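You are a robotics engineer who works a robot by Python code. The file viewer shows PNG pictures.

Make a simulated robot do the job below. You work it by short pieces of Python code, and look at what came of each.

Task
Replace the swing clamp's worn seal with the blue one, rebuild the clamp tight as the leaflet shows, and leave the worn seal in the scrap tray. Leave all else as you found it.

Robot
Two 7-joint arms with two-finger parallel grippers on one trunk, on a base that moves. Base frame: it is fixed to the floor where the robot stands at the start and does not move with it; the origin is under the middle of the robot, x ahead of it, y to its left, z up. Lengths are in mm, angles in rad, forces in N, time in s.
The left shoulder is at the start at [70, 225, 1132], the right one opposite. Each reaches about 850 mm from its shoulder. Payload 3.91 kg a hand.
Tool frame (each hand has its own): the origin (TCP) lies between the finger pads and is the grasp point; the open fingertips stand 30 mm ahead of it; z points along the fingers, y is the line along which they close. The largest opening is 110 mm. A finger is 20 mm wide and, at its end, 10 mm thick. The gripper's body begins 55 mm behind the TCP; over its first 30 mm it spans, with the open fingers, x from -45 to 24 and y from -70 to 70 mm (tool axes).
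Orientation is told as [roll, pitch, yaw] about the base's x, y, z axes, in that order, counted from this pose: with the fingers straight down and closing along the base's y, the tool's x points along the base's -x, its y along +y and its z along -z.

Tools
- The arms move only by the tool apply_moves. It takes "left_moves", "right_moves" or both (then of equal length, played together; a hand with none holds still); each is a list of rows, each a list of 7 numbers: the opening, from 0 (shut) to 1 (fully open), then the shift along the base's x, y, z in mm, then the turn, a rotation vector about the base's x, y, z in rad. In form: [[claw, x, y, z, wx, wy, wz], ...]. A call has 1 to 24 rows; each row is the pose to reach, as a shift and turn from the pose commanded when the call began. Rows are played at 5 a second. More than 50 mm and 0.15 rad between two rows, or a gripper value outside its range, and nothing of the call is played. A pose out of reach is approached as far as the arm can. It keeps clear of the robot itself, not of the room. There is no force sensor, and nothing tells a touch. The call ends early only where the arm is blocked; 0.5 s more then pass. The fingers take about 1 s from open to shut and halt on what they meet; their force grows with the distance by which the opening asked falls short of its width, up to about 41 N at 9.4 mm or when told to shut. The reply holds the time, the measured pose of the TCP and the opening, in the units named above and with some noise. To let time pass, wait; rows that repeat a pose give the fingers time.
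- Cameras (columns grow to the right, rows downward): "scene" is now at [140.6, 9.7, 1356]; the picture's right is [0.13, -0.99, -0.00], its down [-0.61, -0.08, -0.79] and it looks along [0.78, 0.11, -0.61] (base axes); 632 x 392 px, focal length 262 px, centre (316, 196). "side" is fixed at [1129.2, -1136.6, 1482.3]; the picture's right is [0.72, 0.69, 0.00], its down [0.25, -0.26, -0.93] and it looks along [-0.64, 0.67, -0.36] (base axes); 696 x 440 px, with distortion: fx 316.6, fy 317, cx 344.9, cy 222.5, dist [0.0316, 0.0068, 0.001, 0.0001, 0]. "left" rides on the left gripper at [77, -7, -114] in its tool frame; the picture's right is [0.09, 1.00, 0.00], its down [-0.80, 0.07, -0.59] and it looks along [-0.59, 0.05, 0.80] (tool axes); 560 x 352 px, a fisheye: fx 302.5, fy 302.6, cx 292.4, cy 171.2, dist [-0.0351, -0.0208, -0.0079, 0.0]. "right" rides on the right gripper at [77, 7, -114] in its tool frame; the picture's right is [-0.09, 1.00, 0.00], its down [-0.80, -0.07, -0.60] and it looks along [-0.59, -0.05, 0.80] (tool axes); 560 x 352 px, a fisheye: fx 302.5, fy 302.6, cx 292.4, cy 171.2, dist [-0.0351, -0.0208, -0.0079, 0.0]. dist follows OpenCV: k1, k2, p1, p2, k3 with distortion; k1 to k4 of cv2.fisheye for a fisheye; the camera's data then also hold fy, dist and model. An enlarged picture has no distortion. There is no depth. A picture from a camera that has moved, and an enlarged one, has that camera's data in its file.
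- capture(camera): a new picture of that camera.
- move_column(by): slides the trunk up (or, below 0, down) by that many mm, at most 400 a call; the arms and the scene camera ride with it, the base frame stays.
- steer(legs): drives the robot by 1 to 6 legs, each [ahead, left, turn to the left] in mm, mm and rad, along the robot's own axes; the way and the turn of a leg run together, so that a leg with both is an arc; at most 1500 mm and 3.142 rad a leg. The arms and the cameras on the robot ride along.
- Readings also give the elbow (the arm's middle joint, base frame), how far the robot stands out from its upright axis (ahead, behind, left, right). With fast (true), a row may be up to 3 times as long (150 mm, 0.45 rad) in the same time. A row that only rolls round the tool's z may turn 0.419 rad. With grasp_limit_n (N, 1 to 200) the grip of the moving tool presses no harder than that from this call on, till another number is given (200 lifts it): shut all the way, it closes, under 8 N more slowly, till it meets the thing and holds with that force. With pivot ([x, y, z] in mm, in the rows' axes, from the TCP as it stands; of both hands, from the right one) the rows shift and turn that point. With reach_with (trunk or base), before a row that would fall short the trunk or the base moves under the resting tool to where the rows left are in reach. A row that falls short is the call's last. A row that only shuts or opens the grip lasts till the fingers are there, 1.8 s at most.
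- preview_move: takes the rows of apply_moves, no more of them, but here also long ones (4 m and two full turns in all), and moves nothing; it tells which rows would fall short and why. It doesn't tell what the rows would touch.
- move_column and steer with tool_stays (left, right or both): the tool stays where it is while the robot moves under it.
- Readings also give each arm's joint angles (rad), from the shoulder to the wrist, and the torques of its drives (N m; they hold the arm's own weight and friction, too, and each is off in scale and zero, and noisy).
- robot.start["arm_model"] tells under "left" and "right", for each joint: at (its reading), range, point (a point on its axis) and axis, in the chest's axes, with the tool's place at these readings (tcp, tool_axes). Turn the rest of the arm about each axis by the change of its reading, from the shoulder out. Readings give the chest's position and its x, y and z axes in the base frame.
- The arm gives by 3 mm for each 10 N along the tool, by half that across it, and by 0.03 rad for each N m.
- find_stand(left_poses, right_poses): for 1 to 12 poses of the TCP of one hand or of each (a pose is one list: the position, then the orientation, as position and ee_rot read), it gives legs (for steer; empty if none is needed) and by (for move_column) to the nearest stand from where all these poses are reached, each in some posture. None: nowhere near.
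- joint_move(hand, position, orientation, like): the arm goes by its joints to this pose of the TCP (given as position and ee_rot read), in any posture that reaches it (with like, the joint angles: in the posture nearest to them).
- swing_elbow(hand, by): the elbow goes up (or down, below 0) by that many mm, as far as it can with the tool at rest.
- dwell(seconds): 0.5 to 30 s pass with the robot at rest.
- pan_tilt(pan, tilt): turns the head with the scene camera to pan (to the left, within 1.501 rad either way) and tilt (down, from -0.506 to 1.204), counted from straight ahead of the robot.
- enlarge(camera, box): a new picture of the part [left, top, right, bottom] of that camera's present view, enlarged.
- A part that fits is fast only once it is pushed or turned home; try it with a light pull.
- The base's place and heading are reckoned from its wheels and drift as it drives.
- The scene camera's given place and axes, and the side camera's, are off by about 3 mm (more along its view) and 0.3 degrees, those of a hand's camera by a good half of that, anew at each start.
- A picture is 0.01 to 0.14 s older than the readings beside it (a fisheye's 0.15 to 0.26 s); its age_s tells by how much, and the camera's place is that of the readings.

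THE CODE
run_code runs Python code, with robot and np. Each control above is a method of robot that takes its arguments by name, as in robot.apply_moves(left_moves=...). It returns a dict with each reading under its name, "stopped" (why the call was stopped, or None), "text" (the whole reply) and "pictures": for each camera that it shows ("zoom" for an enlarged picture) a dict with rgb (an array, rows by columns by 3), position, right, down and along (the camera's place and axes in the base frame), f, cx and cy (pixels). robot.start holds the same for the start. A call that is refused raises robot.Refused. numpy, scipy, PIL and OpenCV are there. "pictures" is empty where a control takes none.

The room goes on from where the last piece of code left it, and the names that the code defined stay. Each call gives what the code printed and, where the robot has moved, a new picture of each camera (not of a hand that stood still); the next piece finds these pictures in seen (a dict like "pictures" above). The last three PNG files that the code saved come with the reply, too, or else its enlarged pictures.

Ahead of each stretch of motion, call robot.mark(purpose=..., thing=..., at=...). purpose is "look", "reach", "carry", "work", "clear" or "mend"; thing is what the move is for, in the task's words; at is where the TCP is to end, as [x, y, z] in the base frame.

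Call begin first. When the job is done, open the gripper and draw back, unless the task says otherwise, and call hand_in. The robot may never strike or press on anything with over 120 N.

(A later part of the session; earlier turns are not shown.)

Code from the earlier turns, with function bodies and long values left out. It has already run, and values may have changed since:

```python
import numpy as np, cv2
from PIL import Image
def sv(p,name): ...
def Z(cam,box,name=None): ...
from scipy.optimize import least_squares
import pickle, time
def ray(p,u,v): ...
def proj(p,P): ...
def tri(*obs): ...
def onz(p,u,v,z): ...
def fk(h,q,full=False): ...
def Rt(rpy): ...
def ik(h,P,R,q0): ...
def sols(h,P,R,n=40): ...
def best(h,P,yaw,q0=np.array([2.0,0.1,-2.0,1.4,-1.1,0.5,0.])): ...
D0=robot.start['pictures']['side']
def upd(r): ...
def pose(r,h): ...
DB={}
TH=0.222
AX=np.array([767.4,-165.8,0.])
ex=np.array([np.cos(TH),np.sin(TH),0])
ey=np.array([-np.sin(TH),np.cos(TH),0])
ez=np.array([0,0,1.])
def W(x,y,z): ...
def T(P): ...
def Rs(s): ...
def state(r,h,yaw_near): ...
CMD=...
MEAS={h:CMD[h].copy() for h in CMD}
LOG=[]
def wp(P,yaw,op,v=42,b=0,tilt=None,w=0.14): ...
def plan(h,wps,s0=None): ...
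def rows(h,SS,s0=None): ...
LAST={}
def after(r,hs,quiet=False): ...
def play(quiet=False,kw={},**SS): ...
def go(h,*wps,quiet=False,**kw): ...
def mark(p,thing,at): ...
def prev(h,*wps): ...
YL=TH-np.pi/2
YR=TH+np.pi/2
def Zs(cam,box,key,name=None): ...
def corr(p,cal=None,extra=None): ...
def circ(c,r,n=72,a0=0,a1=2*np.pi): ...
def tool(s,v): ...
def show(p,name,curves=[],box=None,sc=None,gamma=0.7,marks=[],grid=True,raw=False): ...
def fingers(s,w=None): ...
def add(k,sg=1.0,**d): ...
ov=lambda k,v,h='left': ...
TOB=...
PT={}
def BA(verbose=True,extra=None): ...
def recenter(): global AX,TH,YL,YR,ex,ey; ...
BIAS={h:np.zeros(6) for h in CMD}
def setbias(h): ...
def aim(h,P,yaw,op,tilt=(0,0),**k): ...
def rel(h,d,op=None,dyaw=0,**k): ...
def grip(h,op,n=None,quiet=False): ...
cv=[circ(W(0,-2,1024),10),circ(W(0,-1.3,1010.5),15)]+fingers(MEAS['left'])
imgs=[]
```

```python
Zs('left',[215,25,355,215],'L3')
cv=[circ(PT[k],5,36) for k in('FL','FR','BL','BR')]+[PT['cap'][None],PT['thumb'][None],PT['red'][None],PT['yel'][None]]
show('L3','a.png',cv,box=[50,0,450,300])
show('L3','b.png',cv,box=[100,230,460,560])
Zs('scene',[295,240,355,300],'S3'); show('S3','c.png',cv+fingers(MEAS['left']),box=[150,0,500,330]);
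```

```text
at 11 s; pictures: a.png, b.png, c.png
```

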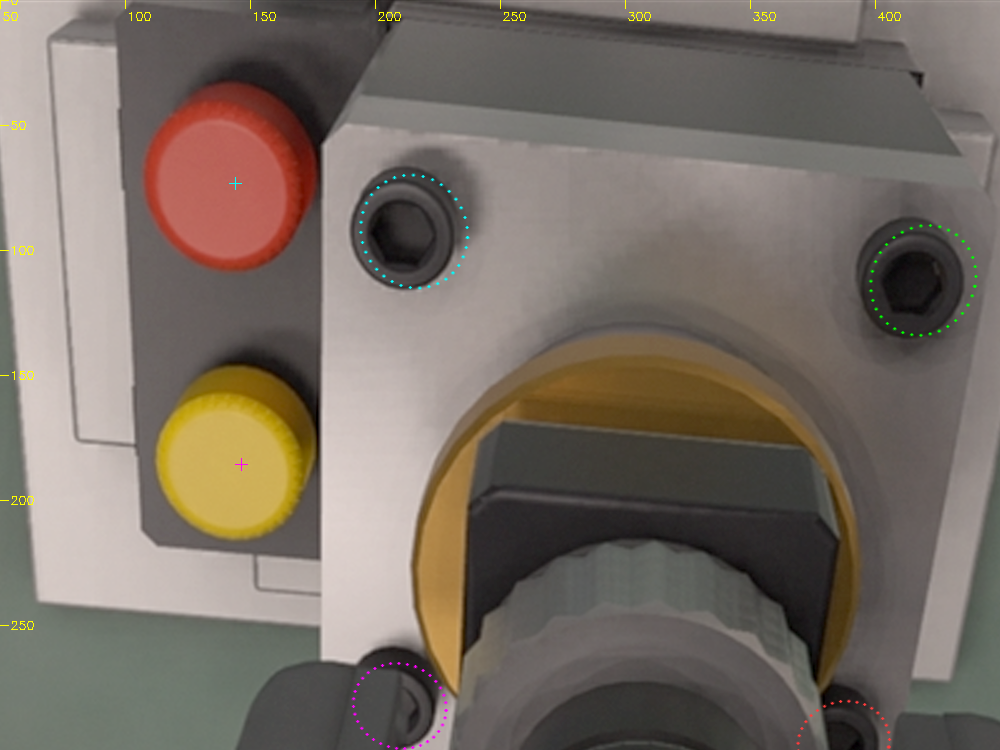

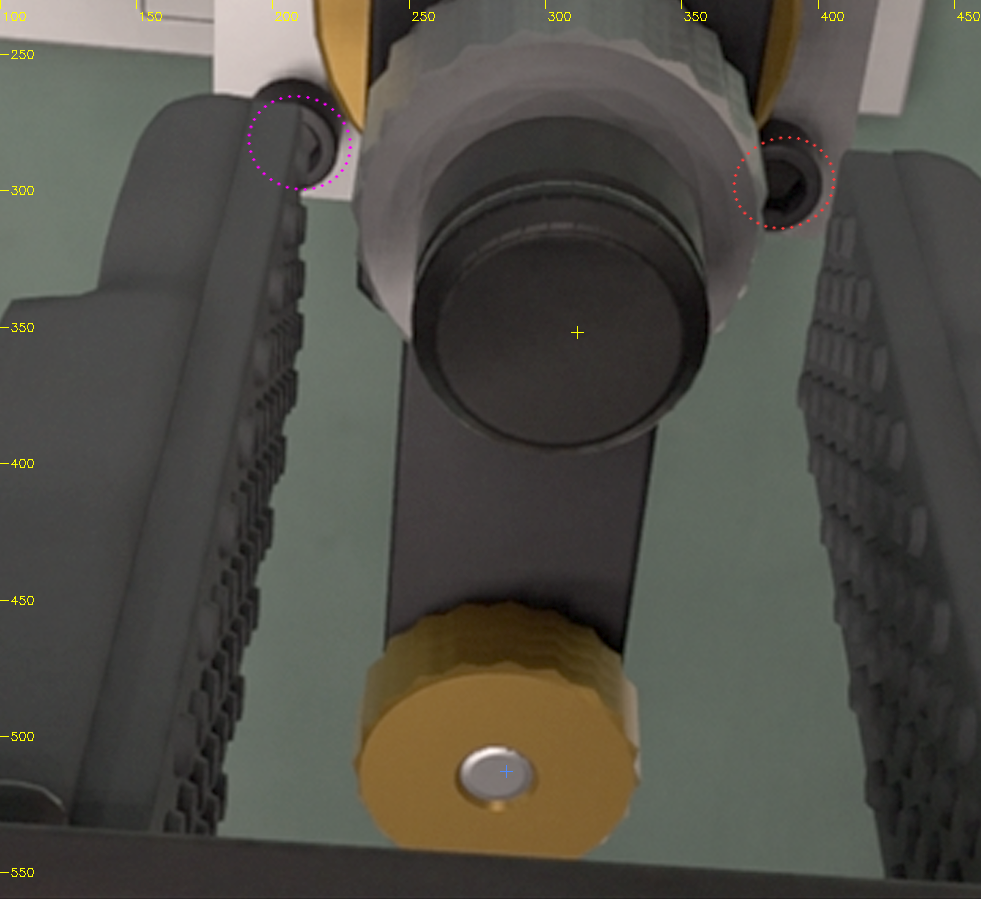

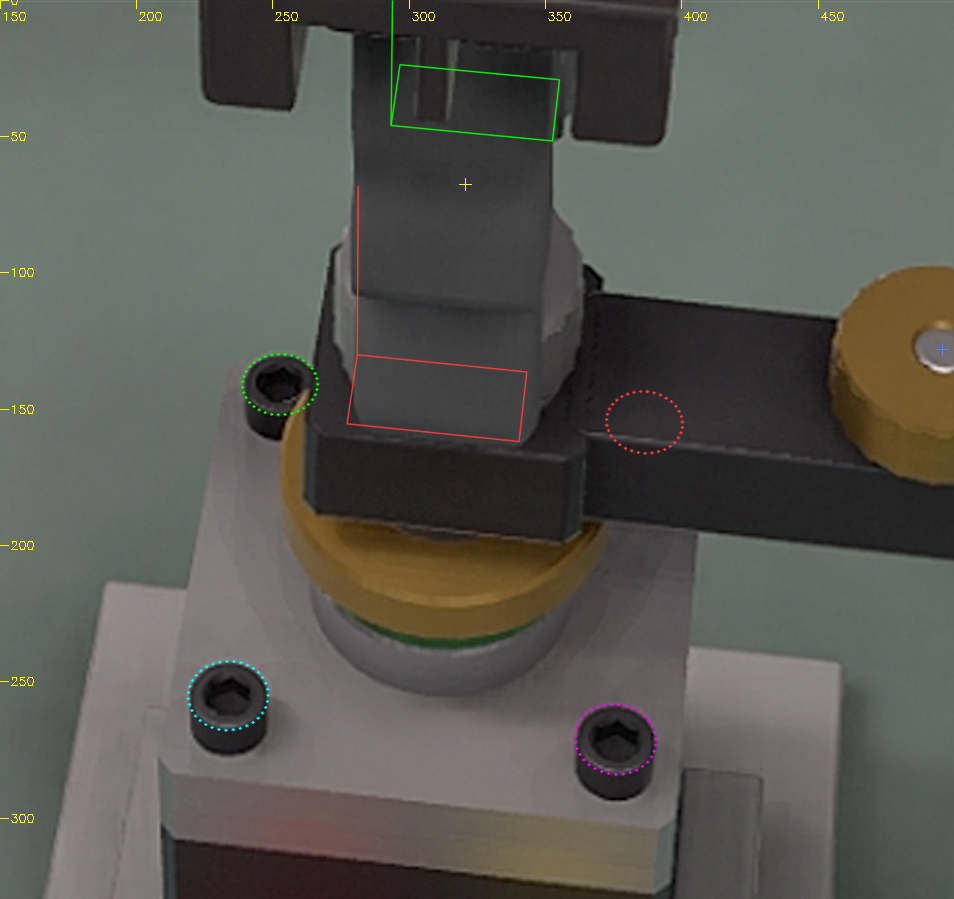

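```python
add('L3',1.0,FL=(50+402/2.5,235/2.5),BL=(50+912/2.5,284/2.5),red=(50+223/2.5,190/2.5,1.5),yel=(50+229/2.5,467/2.5,1.5),cap=(100+558/2.727,230+338/2.727),thumb=(100+496/2.727,230+775/2.727),BR=(100+777/2.727,230+187/2.727,1.5))
TOB.append(('L3','left',[10,0,30],100+(300+843)/2/2.727,230+(103+151)/2/2.727,(1.0,4),'L3'))
mark('work','cap of the swing clamp',W(0,-2,1050))
grip('left',0,25); print(LAST['r']['left_joint torques'])
r=go('left',rel('left',[0,0,7],v=4)); print(r['left_joint torques'])
time.sleep(0.4)
Zs('side',[445,235,495,288],'D4'); show('D4','a.png',[circ(W(0,-2,1024),10),circ(W(0,-1.3,1010.5),15),circ(PT['FR'],5)],box=[200,30,470,330]);
```

```text
left t 12.6 T [  -0.27   -1.81 1044.2 ] yawT -1.565 tilt [0.    0.004] w 19.3 | err [-3.68  0.56  0.9 ] [ 0.005 -0.002  0.009] q [ 2.26  0.13 -2.28  1.59 -0.96  0.67  1.43]
[27.88, 1.38, 5.69, -5.4, 0.28, -0.29, 0.18]
left t 13.4 T [   0.74   -0.09 1050.9 ] yawT -1.565 tilt [0.    0.004] w 19.3 | err [-2.67  2.28  0.6 ] [ 0.005 -0.002  0.009] q [ 2.27  0.14 -2.27  1.59 -0.97  0.68  1.42]
[26.05, 1.1, 5.04, -5.77, -0.13, -0.05, 0.06]
at 13 s; pictures: scene, left, side, a.png
```

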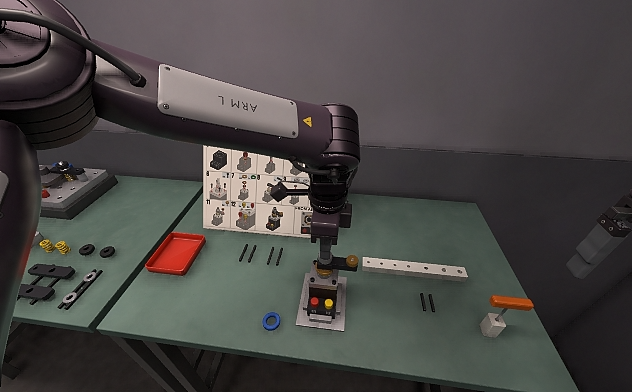

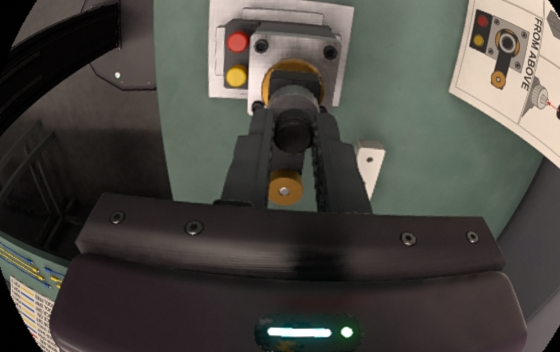

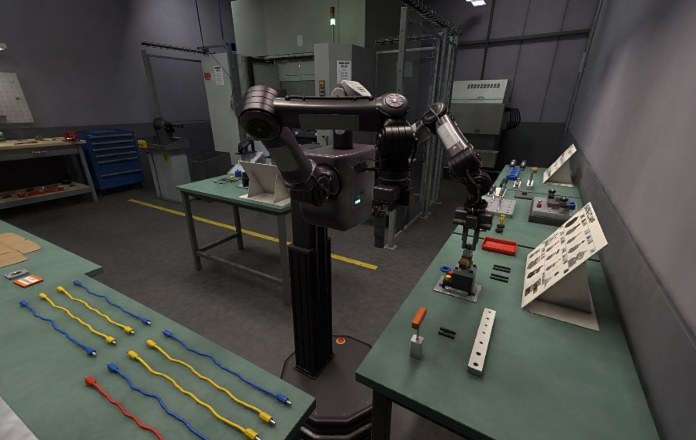

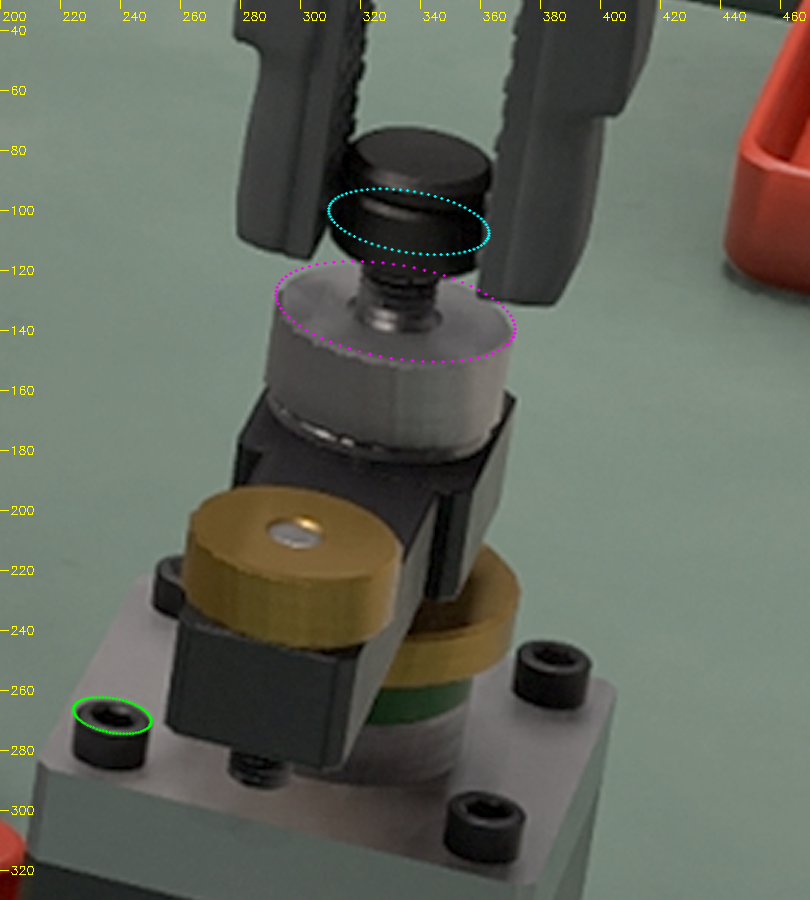

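```python
CAPG=dict(st=MEAS['left'].copy())
Zs('left',[235,70,355,190],'Lcap')
add('S0',1.0,pFR=(376,374),pFL=(173,349),pBL=(214,136),pBR=(384,154),blue=(73,333))
add('L0',1.2,pBL=(495,381),pBR=(203,354))
add('R0',1.5,pFR=(109,220),pFL=(268,206),pBR=(54,392),blue=(353,199))
add('D00',1.0,pFR=(181,346),pFL=(234,256),pBR=(449,420),pBL=(482,319),blue=(259,209),FR=(327,204),BL=(439,189),BR=(421,227),thumb=(373,157))
BA();
Zs('side',[425,275,485,310],'D5'); show('D5','a.png',[np.array([PT[k]+[0,0,d] for k in('pFL','pFR','pBR','pBL')]) for d in (0,-5)],box=[100,100,660,400]);
```

```text
BL [ 24.18  24.17 953.33] [0.33 0.39 0.75]
BR [ 24.11 -24.25 953.39] [0.37 0.42 0.74]
FL [-24.12  24.13 953.37] [0.33 0.38 0.74]
FR [-24.26 -24.23 953.4 ] [0.35 0.39 0.73]
blue [-84.99 111.34 866.69] [0.65 0.94 1.29]
cap [  -0.03   -1.89 1025.35] [0.31 0.36 0.67]
h1 [  99.32 -109.95  877.26] [0.69 0.69 1.15]
h2 [  99.49 -145.37  877.59] [0.84 0.95 1.23]
h3 [  99.19 -180.57  877.15] [0.9  1.   1.25]
pBL [ 54.04  55.26 863.52] [0.54 0.68 1.21]
pBR [ 54.39 -54.11 862.64] [0.58 0.63 1.13]
pFL [-84.91  55.5  862.46] [0.61 0.81 1.22]
pFR [-84.58 -55.72 862.35] [0.63 0.73 1.11]
red [-48.03  16.33 907.13] [0.41 0.45 0.94]
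thumb [  -0.25  -59.85 1004.18] [0.36 0.42 0.66]
yel [-48.13 -15.93 907.05] [0.42 0.46 0.91]
left [-0.58 -1.14  5.8 ] [1.2 3.9 3.3]
right [-0.64 -0.78 -0.21] [ 0.6 -0.  -0.8]
scene [ 0.26 -0.79  0.88] [-0.3 -3.5  5.8]
side [-1.03 -0.04  5.92] [-0.2  4.3  1.4]
L0 [-0.25  0.18  0.04] [1.3 1.3 0.4]; L1 [-0.06 -0.45  0.03] [-1.   0.5 -0.1]; L3 [ 0.36  0.19 -0.07] [ 0.3 -0.5 -0.3]; R0 [-0.01 -0.01 -0.01] [-0.1  0.   0.1]; 
rms 0.5404215461706073 [] [-4.4 -0.4 -2.6 -0.6  0.2  1.4  1.2 -0.8]
at 13 s; pictures: a.png
```

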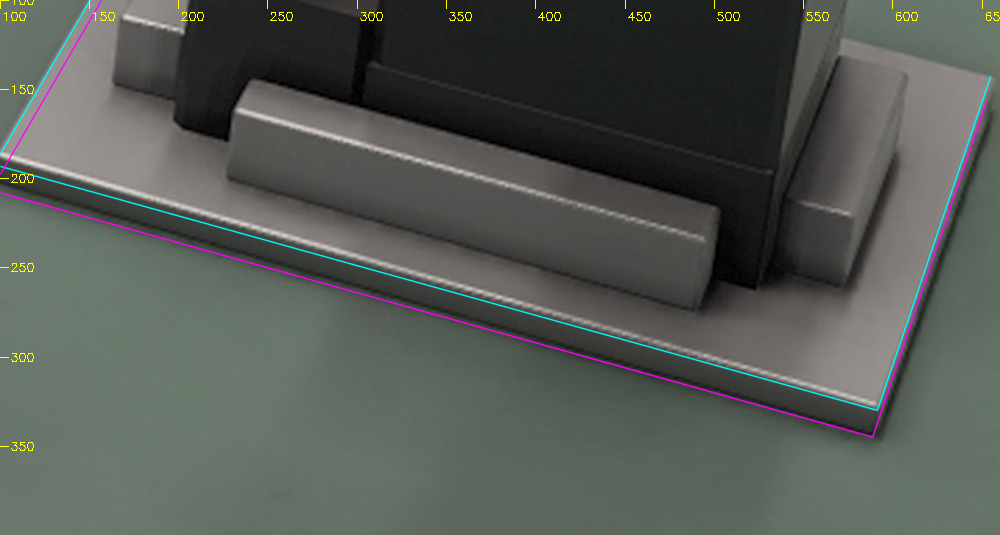

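```python
ZT=857.7
BIAS['left']=np.mean([(l[1]['left']-l[0]['left'])[:6] for l in LOG[-2:]+LOG[:2]],0); print(BIAS['left'])
P=W(-90,270,ZT+33.8)
mark('carry','cap of the swing clamp',P)
r=go('left',rel('left',[0,0,30],v=15,b=12),aim('left',W(-60,170,1050),YL,0,b=70),aim('left',P+[0,0,45],YL,0,b=30),aim('left',P+[0,0,4],YL,0,v=25),aim('left',P,YL,0,v=5))
time.sleep(0.4)
Zs('left',[235,70,355,190],'Lcap2','a.png');
uv=proj(corr(dict(D0,cam='side')),P-[0,0,25])[0]; Zs('side',[uv[0]-20,uv[1]-15,uv[0]+20,uv[1]+15],'tmp','b.png');
```

```text
[-3.581  0.295  0.6    0.003 -0.001  0.006]
left t 16.9 T [-86.33 272.19 893.4 ] yawT -1.575 tilt [ 0.    -0.002] w 19.3 | err [0.24 3.27 2.5 ] [-0.001 -0.001  0.004] q [ 1.94  1.09 -2.27  1.93 -1.16  0.02  0.78]
at 17 s; pictures: scene, left, side, a.png, b.png
```

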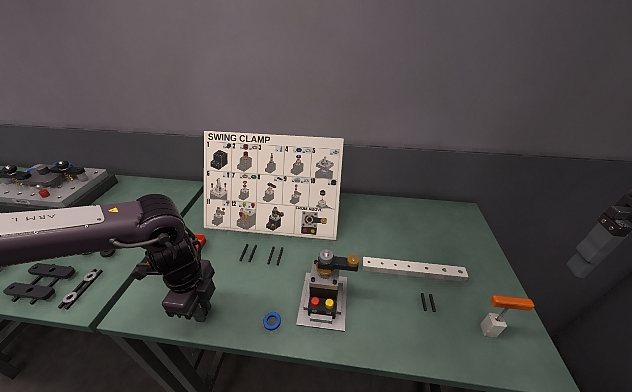

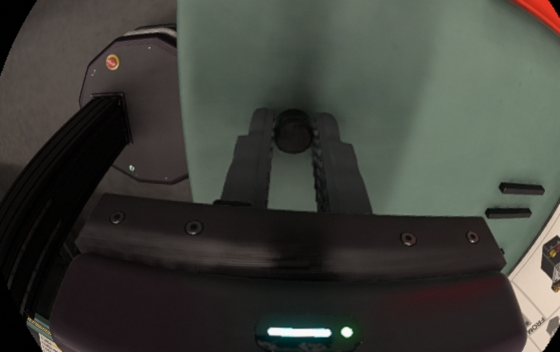

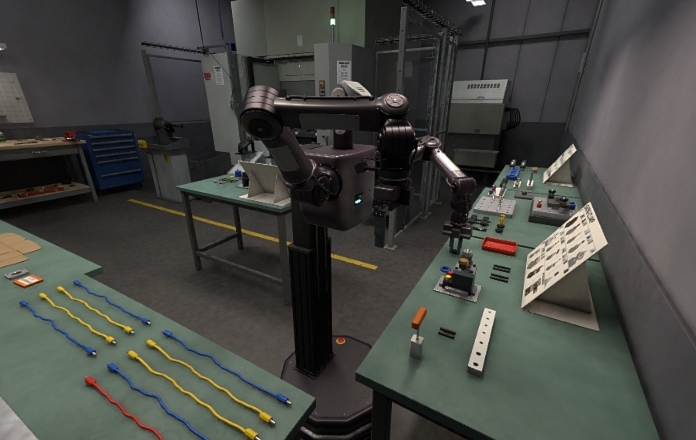

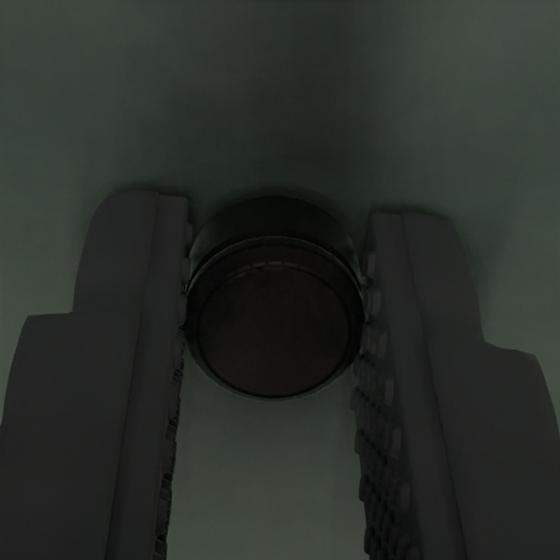

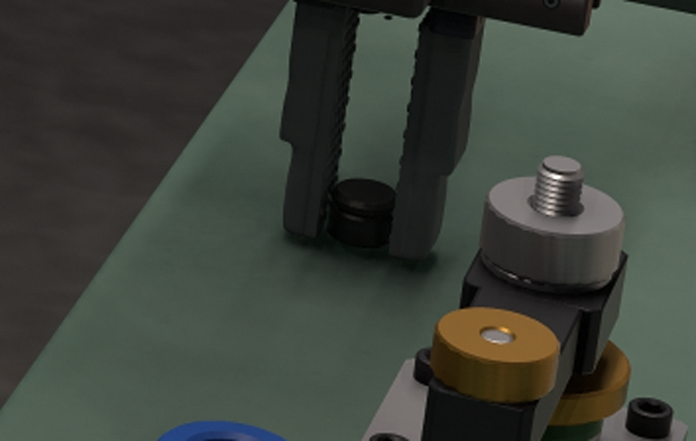

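```python
z0=DB['tmp']['rgb'].copy()
r=go('left',rel('left',[0,0,-2.2],v=3)); print(r['left_joint torques']); time.sleep(0.3)
z=Zs('side',[uv[0]-20,uv[1]-15,uv[0]+20,uv[1]+15],'tmp2')
def shift(a,b,box,m=25):
    x0,y0,x1,y1=box; A=cv2.cvtColor(a,cv2.COLOR_RGB2GRAY).astype(np.float32);B=cv2.cvtColor(b,cv2.COLOR_RGB2GRAY).astype(np.float32)
    B=cv2.copyMakeBorder(B,m,m,m,m,cv2.BORDER_REPLICATE)
    c=cv2.matchTemplate(B[y0:y1+2*m,x0:x1+2*m],A[y0:y1,x0:x1],cv2.TM_CCOEFF_NORMED); _,mx,_,(x,y)=cv2.minMaxLoc(c)
    dx=dy=0
    if 0<x<2*m and 0<y<2*m:
        dx=0.5*(c[y,x-1]-c[y,x+1])/(c[y,x-1]-2*c[y,x]+c[y,x+1]); dy=0.5*(c[y-1,x]-c[y+1,x])/(c[y-1,x]-2*c[y,x]+c[y+1,x])
    return np.array([x-m+dx,y-m+dy,mx])
print(shift(z0,z['rgb'],[270,60,470,200]), 'px/mm',z['f']/1400)
PARK={'cap':dict(st=MEAS['left'].copy(),cmd=CMD['left'].copy())}
mark('clear','cap of the swing clamp',W(-70,265,1000))
grip('left',34)
r=go('left',rel('left',[0,0,30],v=20,b=10),rel('left',[20,-5,110],op=56))
print(r['left_joint torques'])
```

```text
left t 17.6 T [-89.45 270.23 892.4 ] yawT -1.575 tilt [ 0.    -0.002] w 19.3 | err [-2.87  1.32  3.7 ] [-0.001 -0.001  0.004] q [ 1.87  1.11 -2.2   1.93 -1.18 -0.    0.78]
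[20.81, -2.62, 7.05, -0.61, -0.12, -0.06, 0.04]
[-3.885  6.857  0.996] px/mm 3.3332857142857146
left t 18.3 T [-89.45 270.23 892.8 ] yawT -1.575 tilt [0. 0.] w 34.4 | err [-2.87  1.32  4.1 ] [-0.001 -0.001  0.006] q [ 1.87  1.11 -2.2   1.92 -1.18 -0.    0.78]
left t 19.9 T [ -68.3   268.06 1002.1 ] yawT -1.574 tilt [-0.003 -0.001] w 56.3 | err [-1.72  4.15  3.4 ] [-0.    -0.004  0.005] q [ 2.14  1.07 -2.16  1.92 -1.4   0.22  0.79]
[19.66, -4.64, 7.75, -2.4, 0.12, -0.28, 0.03]
at 20 s; pictures: scene, left, side, 074_zoom.png
```

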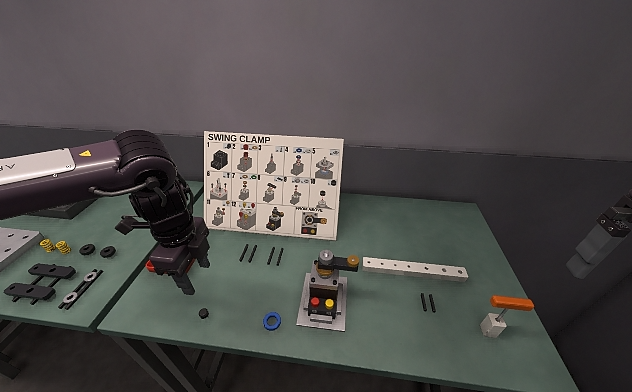

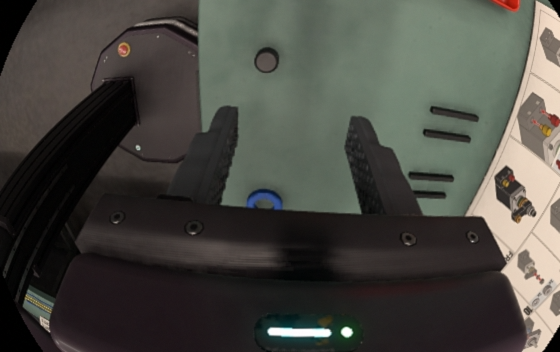

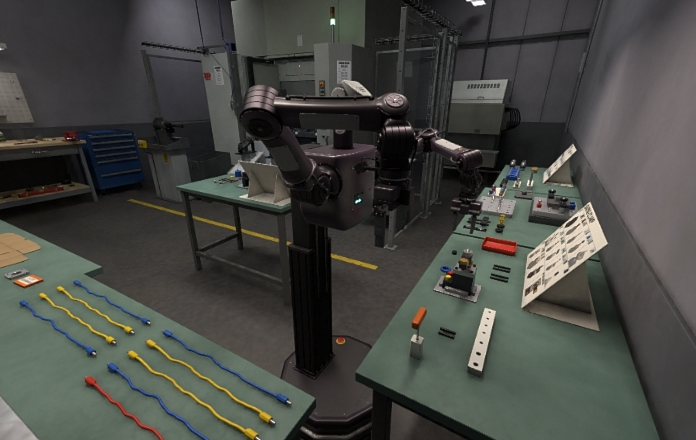

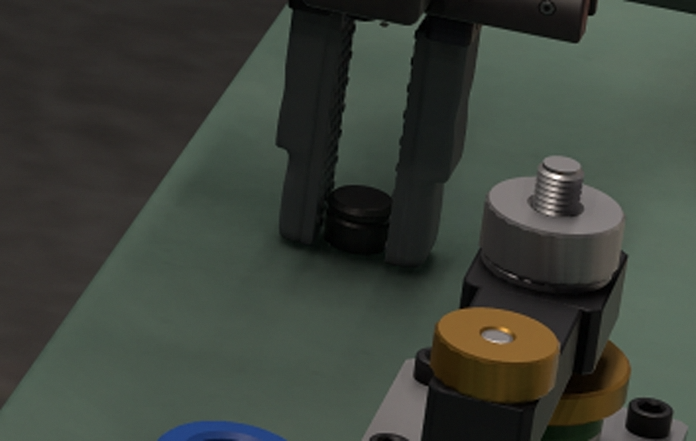

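```python
from scipy.ndimage import map_coordinates, gaussian_filter1d
def Wv(X,Y,z): 
    X=np.asarray(X,float);Y=np.asarray(Y,float)
    return AX+X[...,None]*ex+Y[...,None]*ey+np.broadcast_to(z,X.shape)[...,None]*ez
def getp(p):
    if isinstance(p,str): p=DB[p]
    return corr(p,None,p.get('E'))
def samp(q,P):
    uv=proj(q,P.reshape(-1,3)); im=q['rgb'].astype(np.float32)
    return np.stack([map_coordinates(im[...,c],[uv[:,1]-0.5,uv[:,0]-0.5],order=1,cval=0) for c in range(3)],-1).reshape(P.shape[:-1]+(3,))
def ortho(p,z,c,half,name=None,circles=[],gamma=0.65,N=800,lines=[],gain=1.0):
    # picture laid flat at height z: up is X', left is Y'
    q=getp(p); g=(np.arange(N)+0.5)/N*2*half-half
    Y,X=np.meshgrid(c[1]-g,c[0]-g); o=samp(q,Wv(X,Y,z))*gain
    o=np.ascontiguousarray((255*np.clip(o/255.,0,1)**gamma).astype(np.uint8)); s=N/(2*half)
    px=lambda x,y:((c[1]-y+half)*s-0.5,(c[0]-x+half)*s-0.5)
    st=[k for k in(1,2,5,10,20,50) if k*s>=45][0]
    for v in np.arange(np.ceil((c[1]-half)/st)*st,c[1]+half,st):
        u=int(px(0,v)[0]); cv2.line(o,(u,0),(u,8),(255,255,0)); cv2.putText(o,'%g'%v,(u+2,20),0,0.4,(255,255,0))
    for v in np.arange(np.ceil((c[0]-half)/st)*st,c[0]+half,st):
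        u=int(px(v,0)[1]); cv2.line(o,(0,u),(8,u),(255,255,0)); cv2.putText(o,'%g'%v,(10,u+4),0,0.4,(255,255,0))
    cols=[(0,255,255),(255,0,255),(0,255,0),(255,60,60),(255,255,0),(80,140,255)]
    def flat(P):
        o_=q['position']; P=o_+(P-o_)*((z-o_[2])/(P[:,2]-o_[2]))[:,None]; return np.stack(px((P-AX)@ex,(P-AX)@ey),1)
    for i,cc in enumerate(circles):
        zz=cc[3] if len(cc)>3 else z
        for u in flat(circ(W(cc[0],cc[1],zz),cc[2],49)): cv2.circle(o,tuple(int(round(x*16)) for x in u),14,cols[i%6],-1,cv2.LINE_AA,4)
    for i,l in enumerate(lines): cv2.polylines(o,[np.round(flat(np.array(l))*16).astype(np.int32)],False,cols[i%6],1,cv2.LINE_AA,4)
    if name: Image.fromarray(o).save(name)
    return o
def fitc(p,c,z,r,dr=1.5,arcs=[(0,360)],fix=False,pol=0,tol=0.2,it=2,zfar=None):
    # circle at height z from edges; angles in degrees from X' towards Y'; zfar: height of the silhouette on the camera's side
    q=getp(p); c=np.array(c[:2],float); A=np.concatenate([np.radians(np.arange(a,b,3.)) for a,b in arcs]); U=np.stack([np.cos(A),np.sin(A)],1)
    rs=np.random.default_rng(1)
    for k in range(it):
        zz=np.full(len(A),float(z))
        if zfar is not None: zz[U@(T(q['position'])[:2]-c)>0]=zfar
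        t=np.arange(-dr,dr+1e-6,0.04); XY=c+U[:,None,:]*(r+t)[None,:,None]
        I=np.sqrt(samp(q,Wv(XY[...,0],XY[...,1],zz[:,None]))+4); G=gaussian_filter1d(I,3,axis=1,order=1); G=gaussian_filter1d(G,0.8,axis=0)
        g=np.linalg.norm(G,axis=2) if pol==0 else pol*G.sum(2)
        j=g[:,2:-2].argmax(1)+2; Pq=XY[np.arange(len(A)),j]; ok=g[np.arange(len(A)),j]>0.25*np.median(g.max(1)); Pq=Pq[ok]
        bestn=-1
        for n in range(300):
            S=Pq[rs.choice(len(Pq),3,replace=False)]
            try: sol=np.linalg.solve(np.c_[2*S,np.ones(3)],(S**2).sum(1))
            except Exception: continue
            cc=sol[:2]; rr=np.sqrt(max(sol[2]+cc@cc,0))
            if abs(rr-r)>(0.35 if fix else dr) or np.linalg.norm(cc-c)>1.5*dr: continue
            m=np.abs(np.linalg.norm(Pq-cc,axis=1)-rr)<tol
            if m.sum()>bestn: bestn=m.sum();bm=m;b0=np.r_[cc,rr]
        if bestn<0: return np.r_[c,r,0]
        s=least_squares(lambda x:np.linalg.norm(Pq[bm]-x[:2],axis=1)-(r if fix else x[2]),b0).x; c=s[:2]
        if not fix: r=s[2]
        dr=max(0.5,dr/2)
    return np.r_[c,r,bestn/len(A)]
def look(cam,P,rad,key):
    # enlarged picture of what lies within rad mm of P
    r=robot.capture(camera=cam); p=dict(r['pictures'][cam],cam=cam); q=corr(p); P=np.array(P,float)
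    uv=proj(q,np.array([P+rad*d for d in (q['right'],-q['right'],q['down'],-q['down'])])); H,Wd=p['rgb'].shape[:2]
    b=[max(0,uv[:,0].min()),max(0,uv[:,1].min()),min(Wd,uv[:,0].max()),min(H,uv[:,1].max())]
    for i,m in((0,Wd),(1,H)):
        if b[i+2]-b[i]<24: mid=np.clip((b[i+2]+b[i])/2,12,m-12); b[i]=mid-12;b[i+2]=mid+12
    return Zs(cam,b,key)
def settle(): time.sleep(0.45)
for k in['L1','L3']:
    for n in['FL','BL']:
        print(k,n,T(PT[n]),fitc(k,T(PT[n]),953.35,4.8,zfar=947.4,pol=1))
look('side',W(0,0,1000),35,'Dnut0'); look('scene',W(0,-10,990),45,'Snut0')
BIAS['left']=np.array([-3.3,0.0,0.6,0.003,-0.001,0.006])
mark('reach','nut of the swing clamp',W(0,-1.3,1030.5))
r=go('left',aim('left',W(-30,110,1085),YL,48,b=70),aim('left',W(0,-1.3,1075),YL,48,b=20),aim('left',W(0,-1.3,1052),YL,46,v=20))
settle(); look('left',W(0,0,975),45,'L4')
ortho('L4',1010.5,(0,0),25,'a.png',[(0,-1.3,15),(0,-2,4.5,1021),(0,0,21.3,970)]);
```

```text
L1 FL [-24.12  24.13 953.37] [-23.887  24.952   4.9     0.9  ]
L1 BL [ 24.18  24.17 953.33] [25.036 24.834  4.891  0.95 ]
L3 FL [-24.12  24.13 953.37] [-24.541  23.856   4.832   0.942]
L3 BL [ 24.18  24.17 953.33] [23.919 23.792  4.836  0.983]
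left t 23.3 T [  -1.17   -0.78 1053.2 ] yawT -1.574 tilt [-0.001 -0.002] w 46.5 | err [-4.38  1.25  1.8 ] [-0.    -0.002  0.004] q [ 2.12  0.22 -2.06  1.55 -1.23  0.54  1.28]
at 23 s; pictures: scene, left, side, a.png
```

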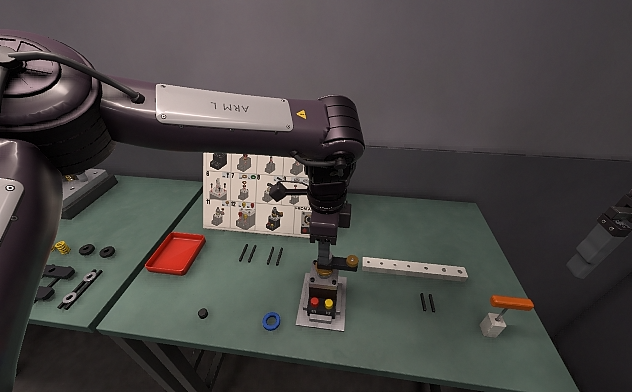

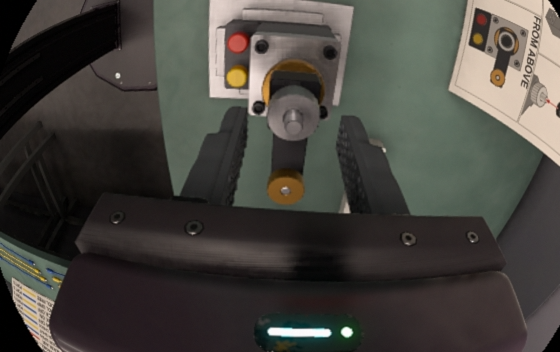

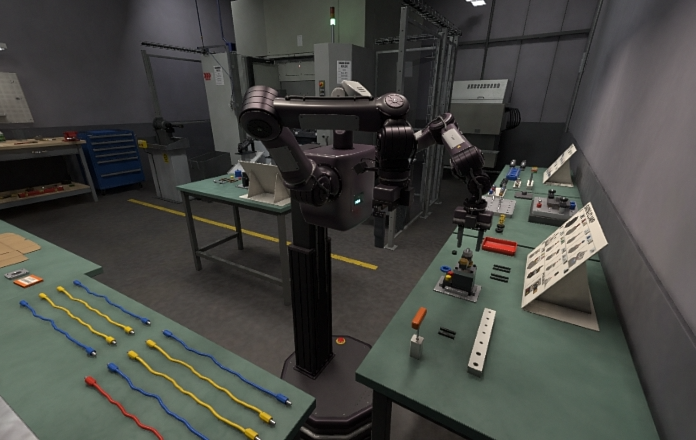

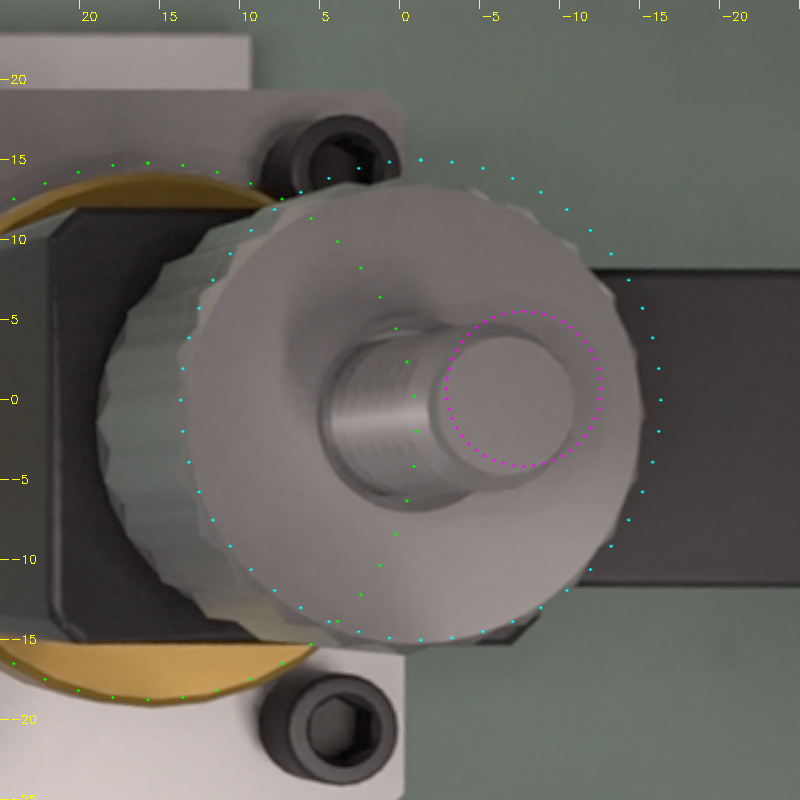

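```python
setbias('left')
r=go('left',aim('left',W(-0.8,-0.9,1030.7),YL,40,v=12))
mark('work','nut of the swing clamp',W(0,-1,1031))
grip('left',0,200)
r=go('left',rel('left',[0,0,0],dyaw=0.36,w=0.12)); print(r['left_joint torques'])
settle(); look('left',W(0,-10,985),60,'L5'); look('side',W(0,0,1000),45,'tmp'); show('tmp','b.png')
ortho('L5',995.5,(0,-15),60,'a.png',[(0,-1,14.5,1010.5),(0,-60,13,1004)]);
```

```text
left t 24.1 T [   0.88   -1.25 1030.7 ] yawT -1.574 tilt [-0.001 -0.002] w 40.5 | err [-2.7  0.9  1.8] [-0.003 -0.002  0.002] q [ 2.08  0.22 -2.07  1.54 -1.21  0.5   1.29]
left t 25.2 T [  -0.69   -0.07 1031.1 ] yawT -1.574 tilt [-0.001 -0.   ] w 28.9 | err [-4.28  2.08  2.2 ] [-0.003 -0.003  0.004] q [ 2.08  0.22 -2.07  1.54 -1.21  0.5   1.29]
left t 26.3 T [  -0.58    0.01 1031.1 ] yawT -1.209 tilt [-0.     0.002] w 28.9 | err [-4.16  2.16  2.2 ] [ 0.002 -0.002  0.006] q [ 2.04  0.23 -2.02  1.52 -1.26  0.47  1.63]
[26.8, 0.41, 6.89, -4.25, 1.12, -0.55, 0.25]
at 26 s; pictures: scene, left, side, b.png, a.png
```

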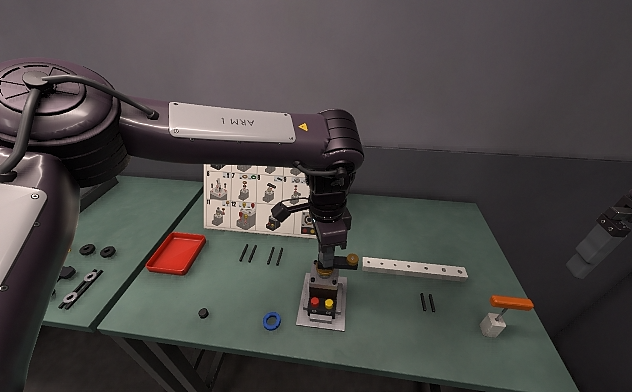

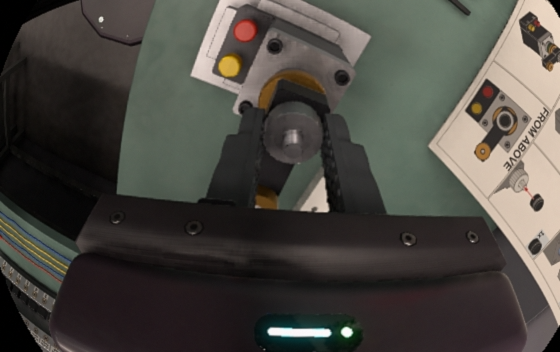

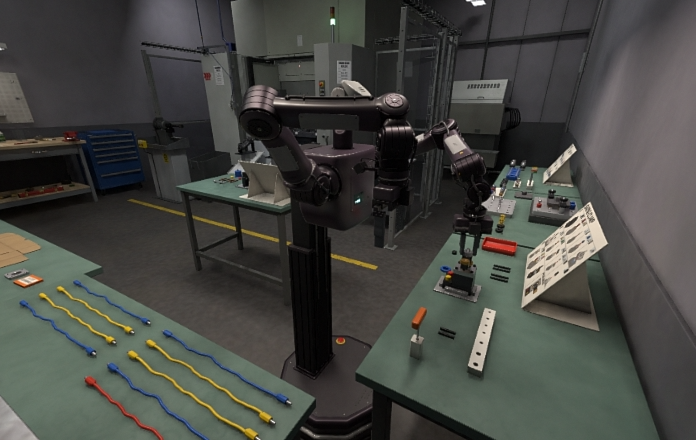

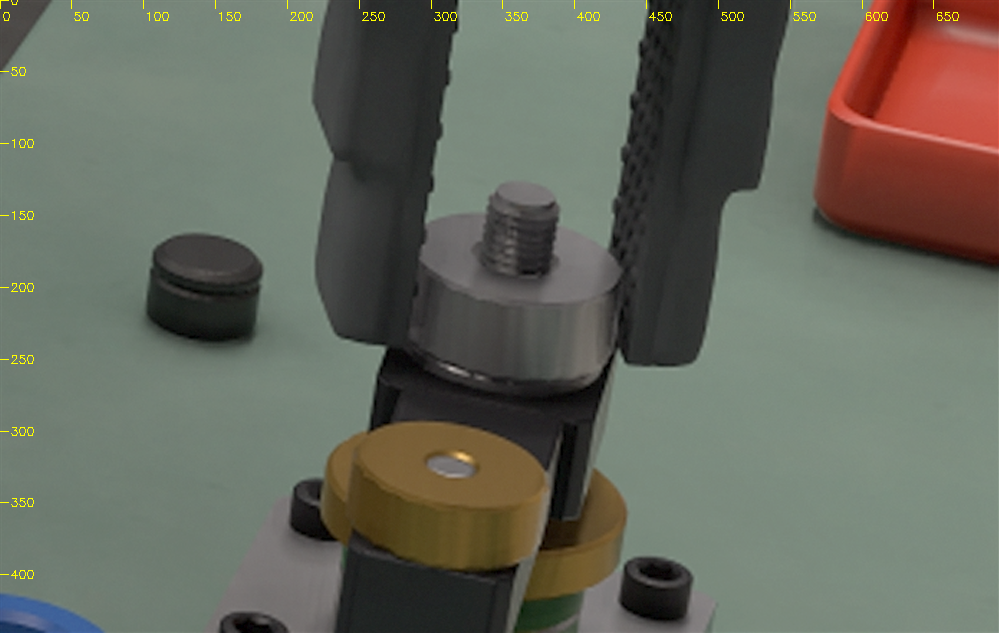

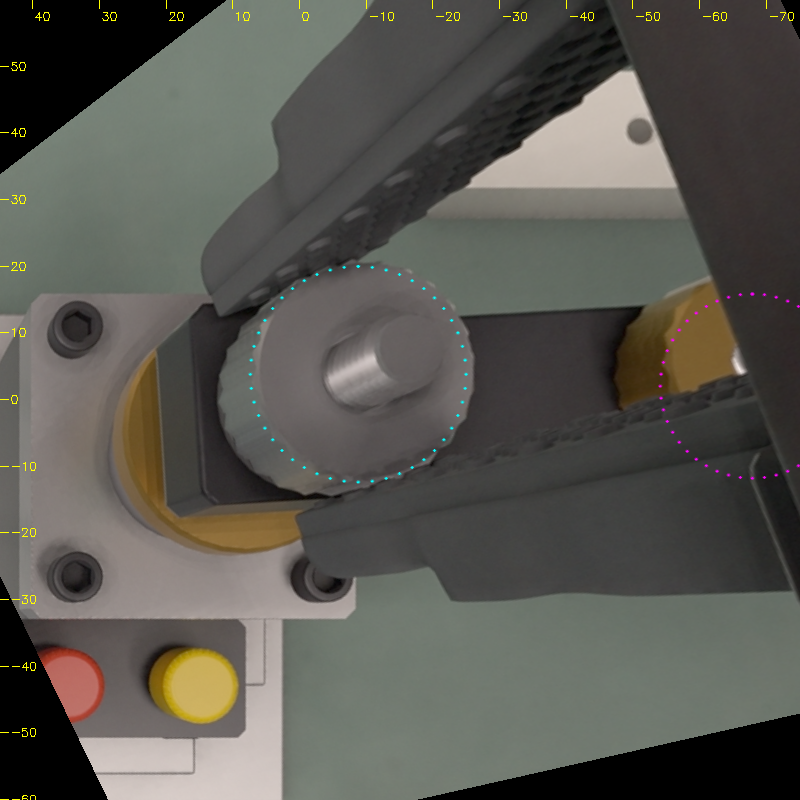

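```python
def roll(h,dyaw,dz=0,op=None,step=0.40,quiet=False,**kw):
    n=int(np.ceil(abs(dyaw)/step-1e-6)); S=np.tile(CMD[h],(n,1)); f=np.arange(1,n+1)/n
    S[:,3]+=dyaw*f; S[:,2]+=dz*f
    if op is not None: S[:,6]=op
    return play(quiet=quiet,kw=kw,**{h:S})
def roll_rows(h,dyaw,step=0.40,s0=None):
    s0=CMD[h] if s0 is None else s0
    n=int(np.ceil(abs(dyaw)/step-1e-6)); S=np.tile(s0,(n,1)); S[:,3]+=dyaw*np.arange(1,n+1)/n; return S
DB['Dnut1']=DB['tmp']
r=roll('left',1.2,dz=0.3); print(r['left_joint torques'], [l for l in r['text'].split('\n') if 'allow' in l])
settle(); look('left',W(0,0,975),45,'L6'); look('side',W(0,0,1000),45,'tmp'); show('tmp','b.png')
ortho('L6',1010.5,(0,0),30,'a.png',[(0,0,14.5,1010.5)]);
```

```text
left t 27.3 T [  -0.42   -0.23 1031.3 ] yawT -0.011 tilt [0.006 0.003] w 28.9 | err [-4.01  1.92  2.1 ] [-0.     0.005  0.007] q [ 2.03  0.23 -2.    1.51 -1.28  0.46  2.82]
[24.97, 0.12, 7.13, -4.2, 1.34, -0.56, 0.23] ["left joints allow a turn about the tool's z of: [6.109, -0.175]"]
at 27 s; pictures: scene, left, side, b.png, a.png
```

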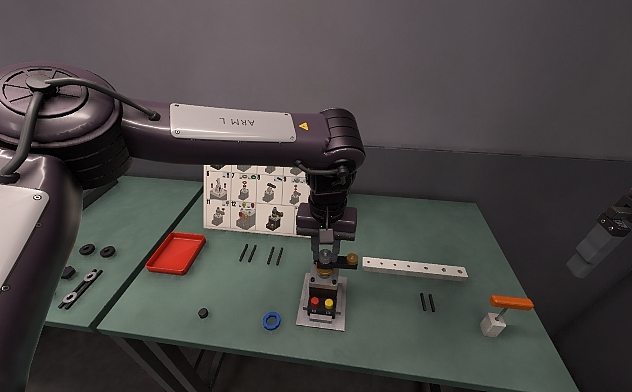

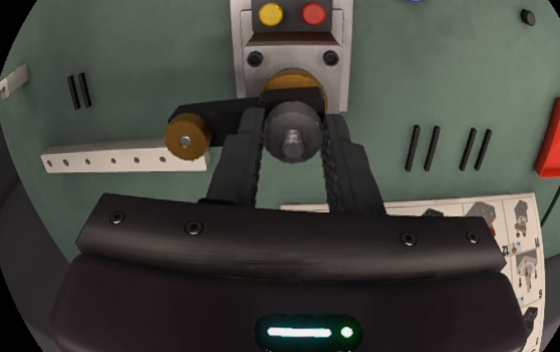

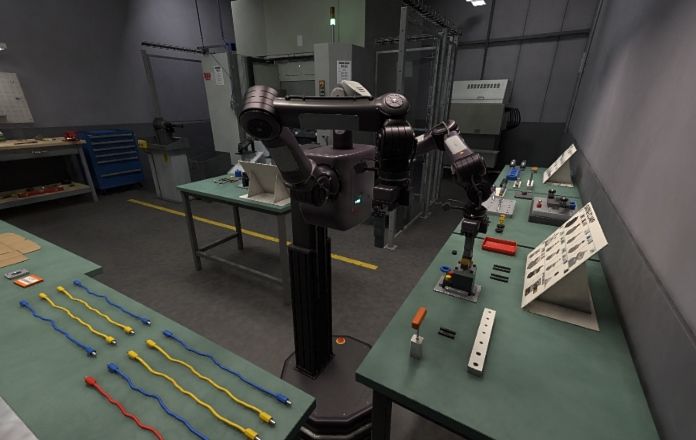

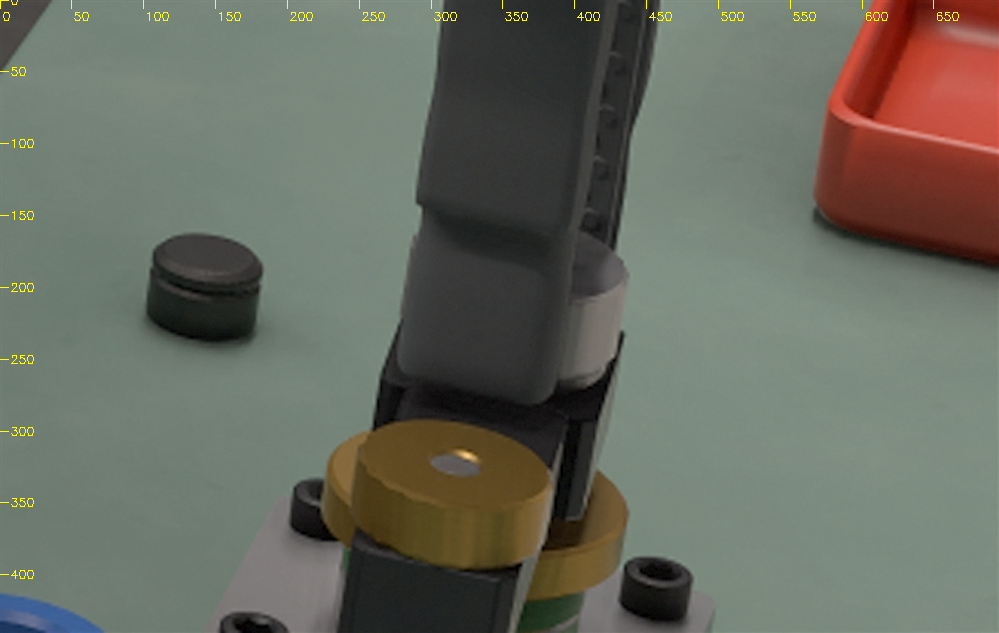

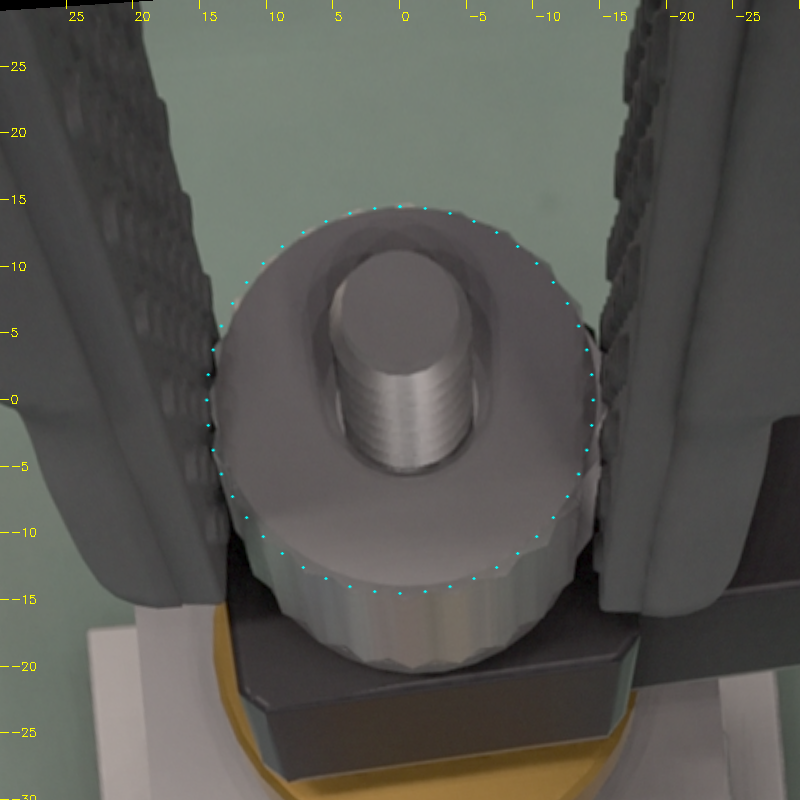

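```python
def latF(h,r=None,dist=22):
    r=LAST['r'] if r is None else r
    q=np.array(r[h+'_joint angles']); tq=np.array(r[h+'_joint torques']); P,R,pts,axs=fk(h,q,True); X=P+R[:,2]*dist
    Ch=np.array(r['chest axes']).T
    J=np.array([np.cross(axs[i],(X-pts[i])/1000) for i in (4,5)])@Ch.T
    F=np.linalg.solve(np.c_[J@ex,J@ey],tq[4:6]); return F.round(1)   # force of the hand on the thing, table axes
for l in LOG: print(l[2]['t'],latF('left',l[2]),l[2]['left_joint torques'][4:],np.round(l[0]['left'][3]-TH,2))
look('scene',W(0,-10,990),55,'tmp')
a=ortho('Snut0',1004.2,(0,-25),50,None,[(0,-60,13)],N=500);b=ortho('tmp',1004.2,(0,-25),50,None,[(0,-60,13)],N=500); Image.fromarray(np.hstack([a,b])).save('a.png')
a=show('Dnut0',None,sc=0.8);look('side',W(0,0,1000),35,'tmp');b=show('tmp',None,sc=0.8); Image.fromarray(np.hstack([a,b])).save('b.png')
```

```text
8.3 [0.1 0.5] [-0.12, -0.04, 0.1] -1.57
9.4 [0.6 0.5] [-0.09, -0.15, 0.19] -1.57
9.9 [0.9 0.3] [-0.03, -0.19, 0.14] -1.57
10.4 [ 0.6 -0.1] [0.05, -0.13, 0.12] -1.57
10.9 [0.5 0.2] [-0.02, -0.12, 0.16] -1.57
11.4 [ 0.8 -0.1] [0.04, -0.16, 0.17] -1.57
12.6 [ 1.5 -0.9] [0.28, -0.29, 0.18] -1.57
13.4 [0.1 0.6] [-0.13, -0.05, 0.06] -1.57
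16.9 [0.5 0.8] [-0.05, -0.2, 0.19] -1.57
17.6 [-0.1  0.5] [-0.12, -0.06, 0.04] -1.57
18.3 [0.6 0.5] [0.02, -0.16, 0.17] -1.57
19.9 [1.2 0.6] [0.12, -0.28, 0.03] -1.57
23.3 [ 0.9 -0.3] [0.15, -0.17, 0.14] -1.57
24.1 [ 1.2 -0.2] [0.13, -0.24, 0.2] -1.57
25.2 [1.3 0.3] [0.02, -0.29, 0.09] -1.57
26.3 [ 3.7 -3.3] [1.12, -0.55, 0.25] -1.21
27.3 [ 4.1 -4. ] [1.34, -0.56, 0.23] -0.01
at 27 s; pictures: a.png, b.png
```

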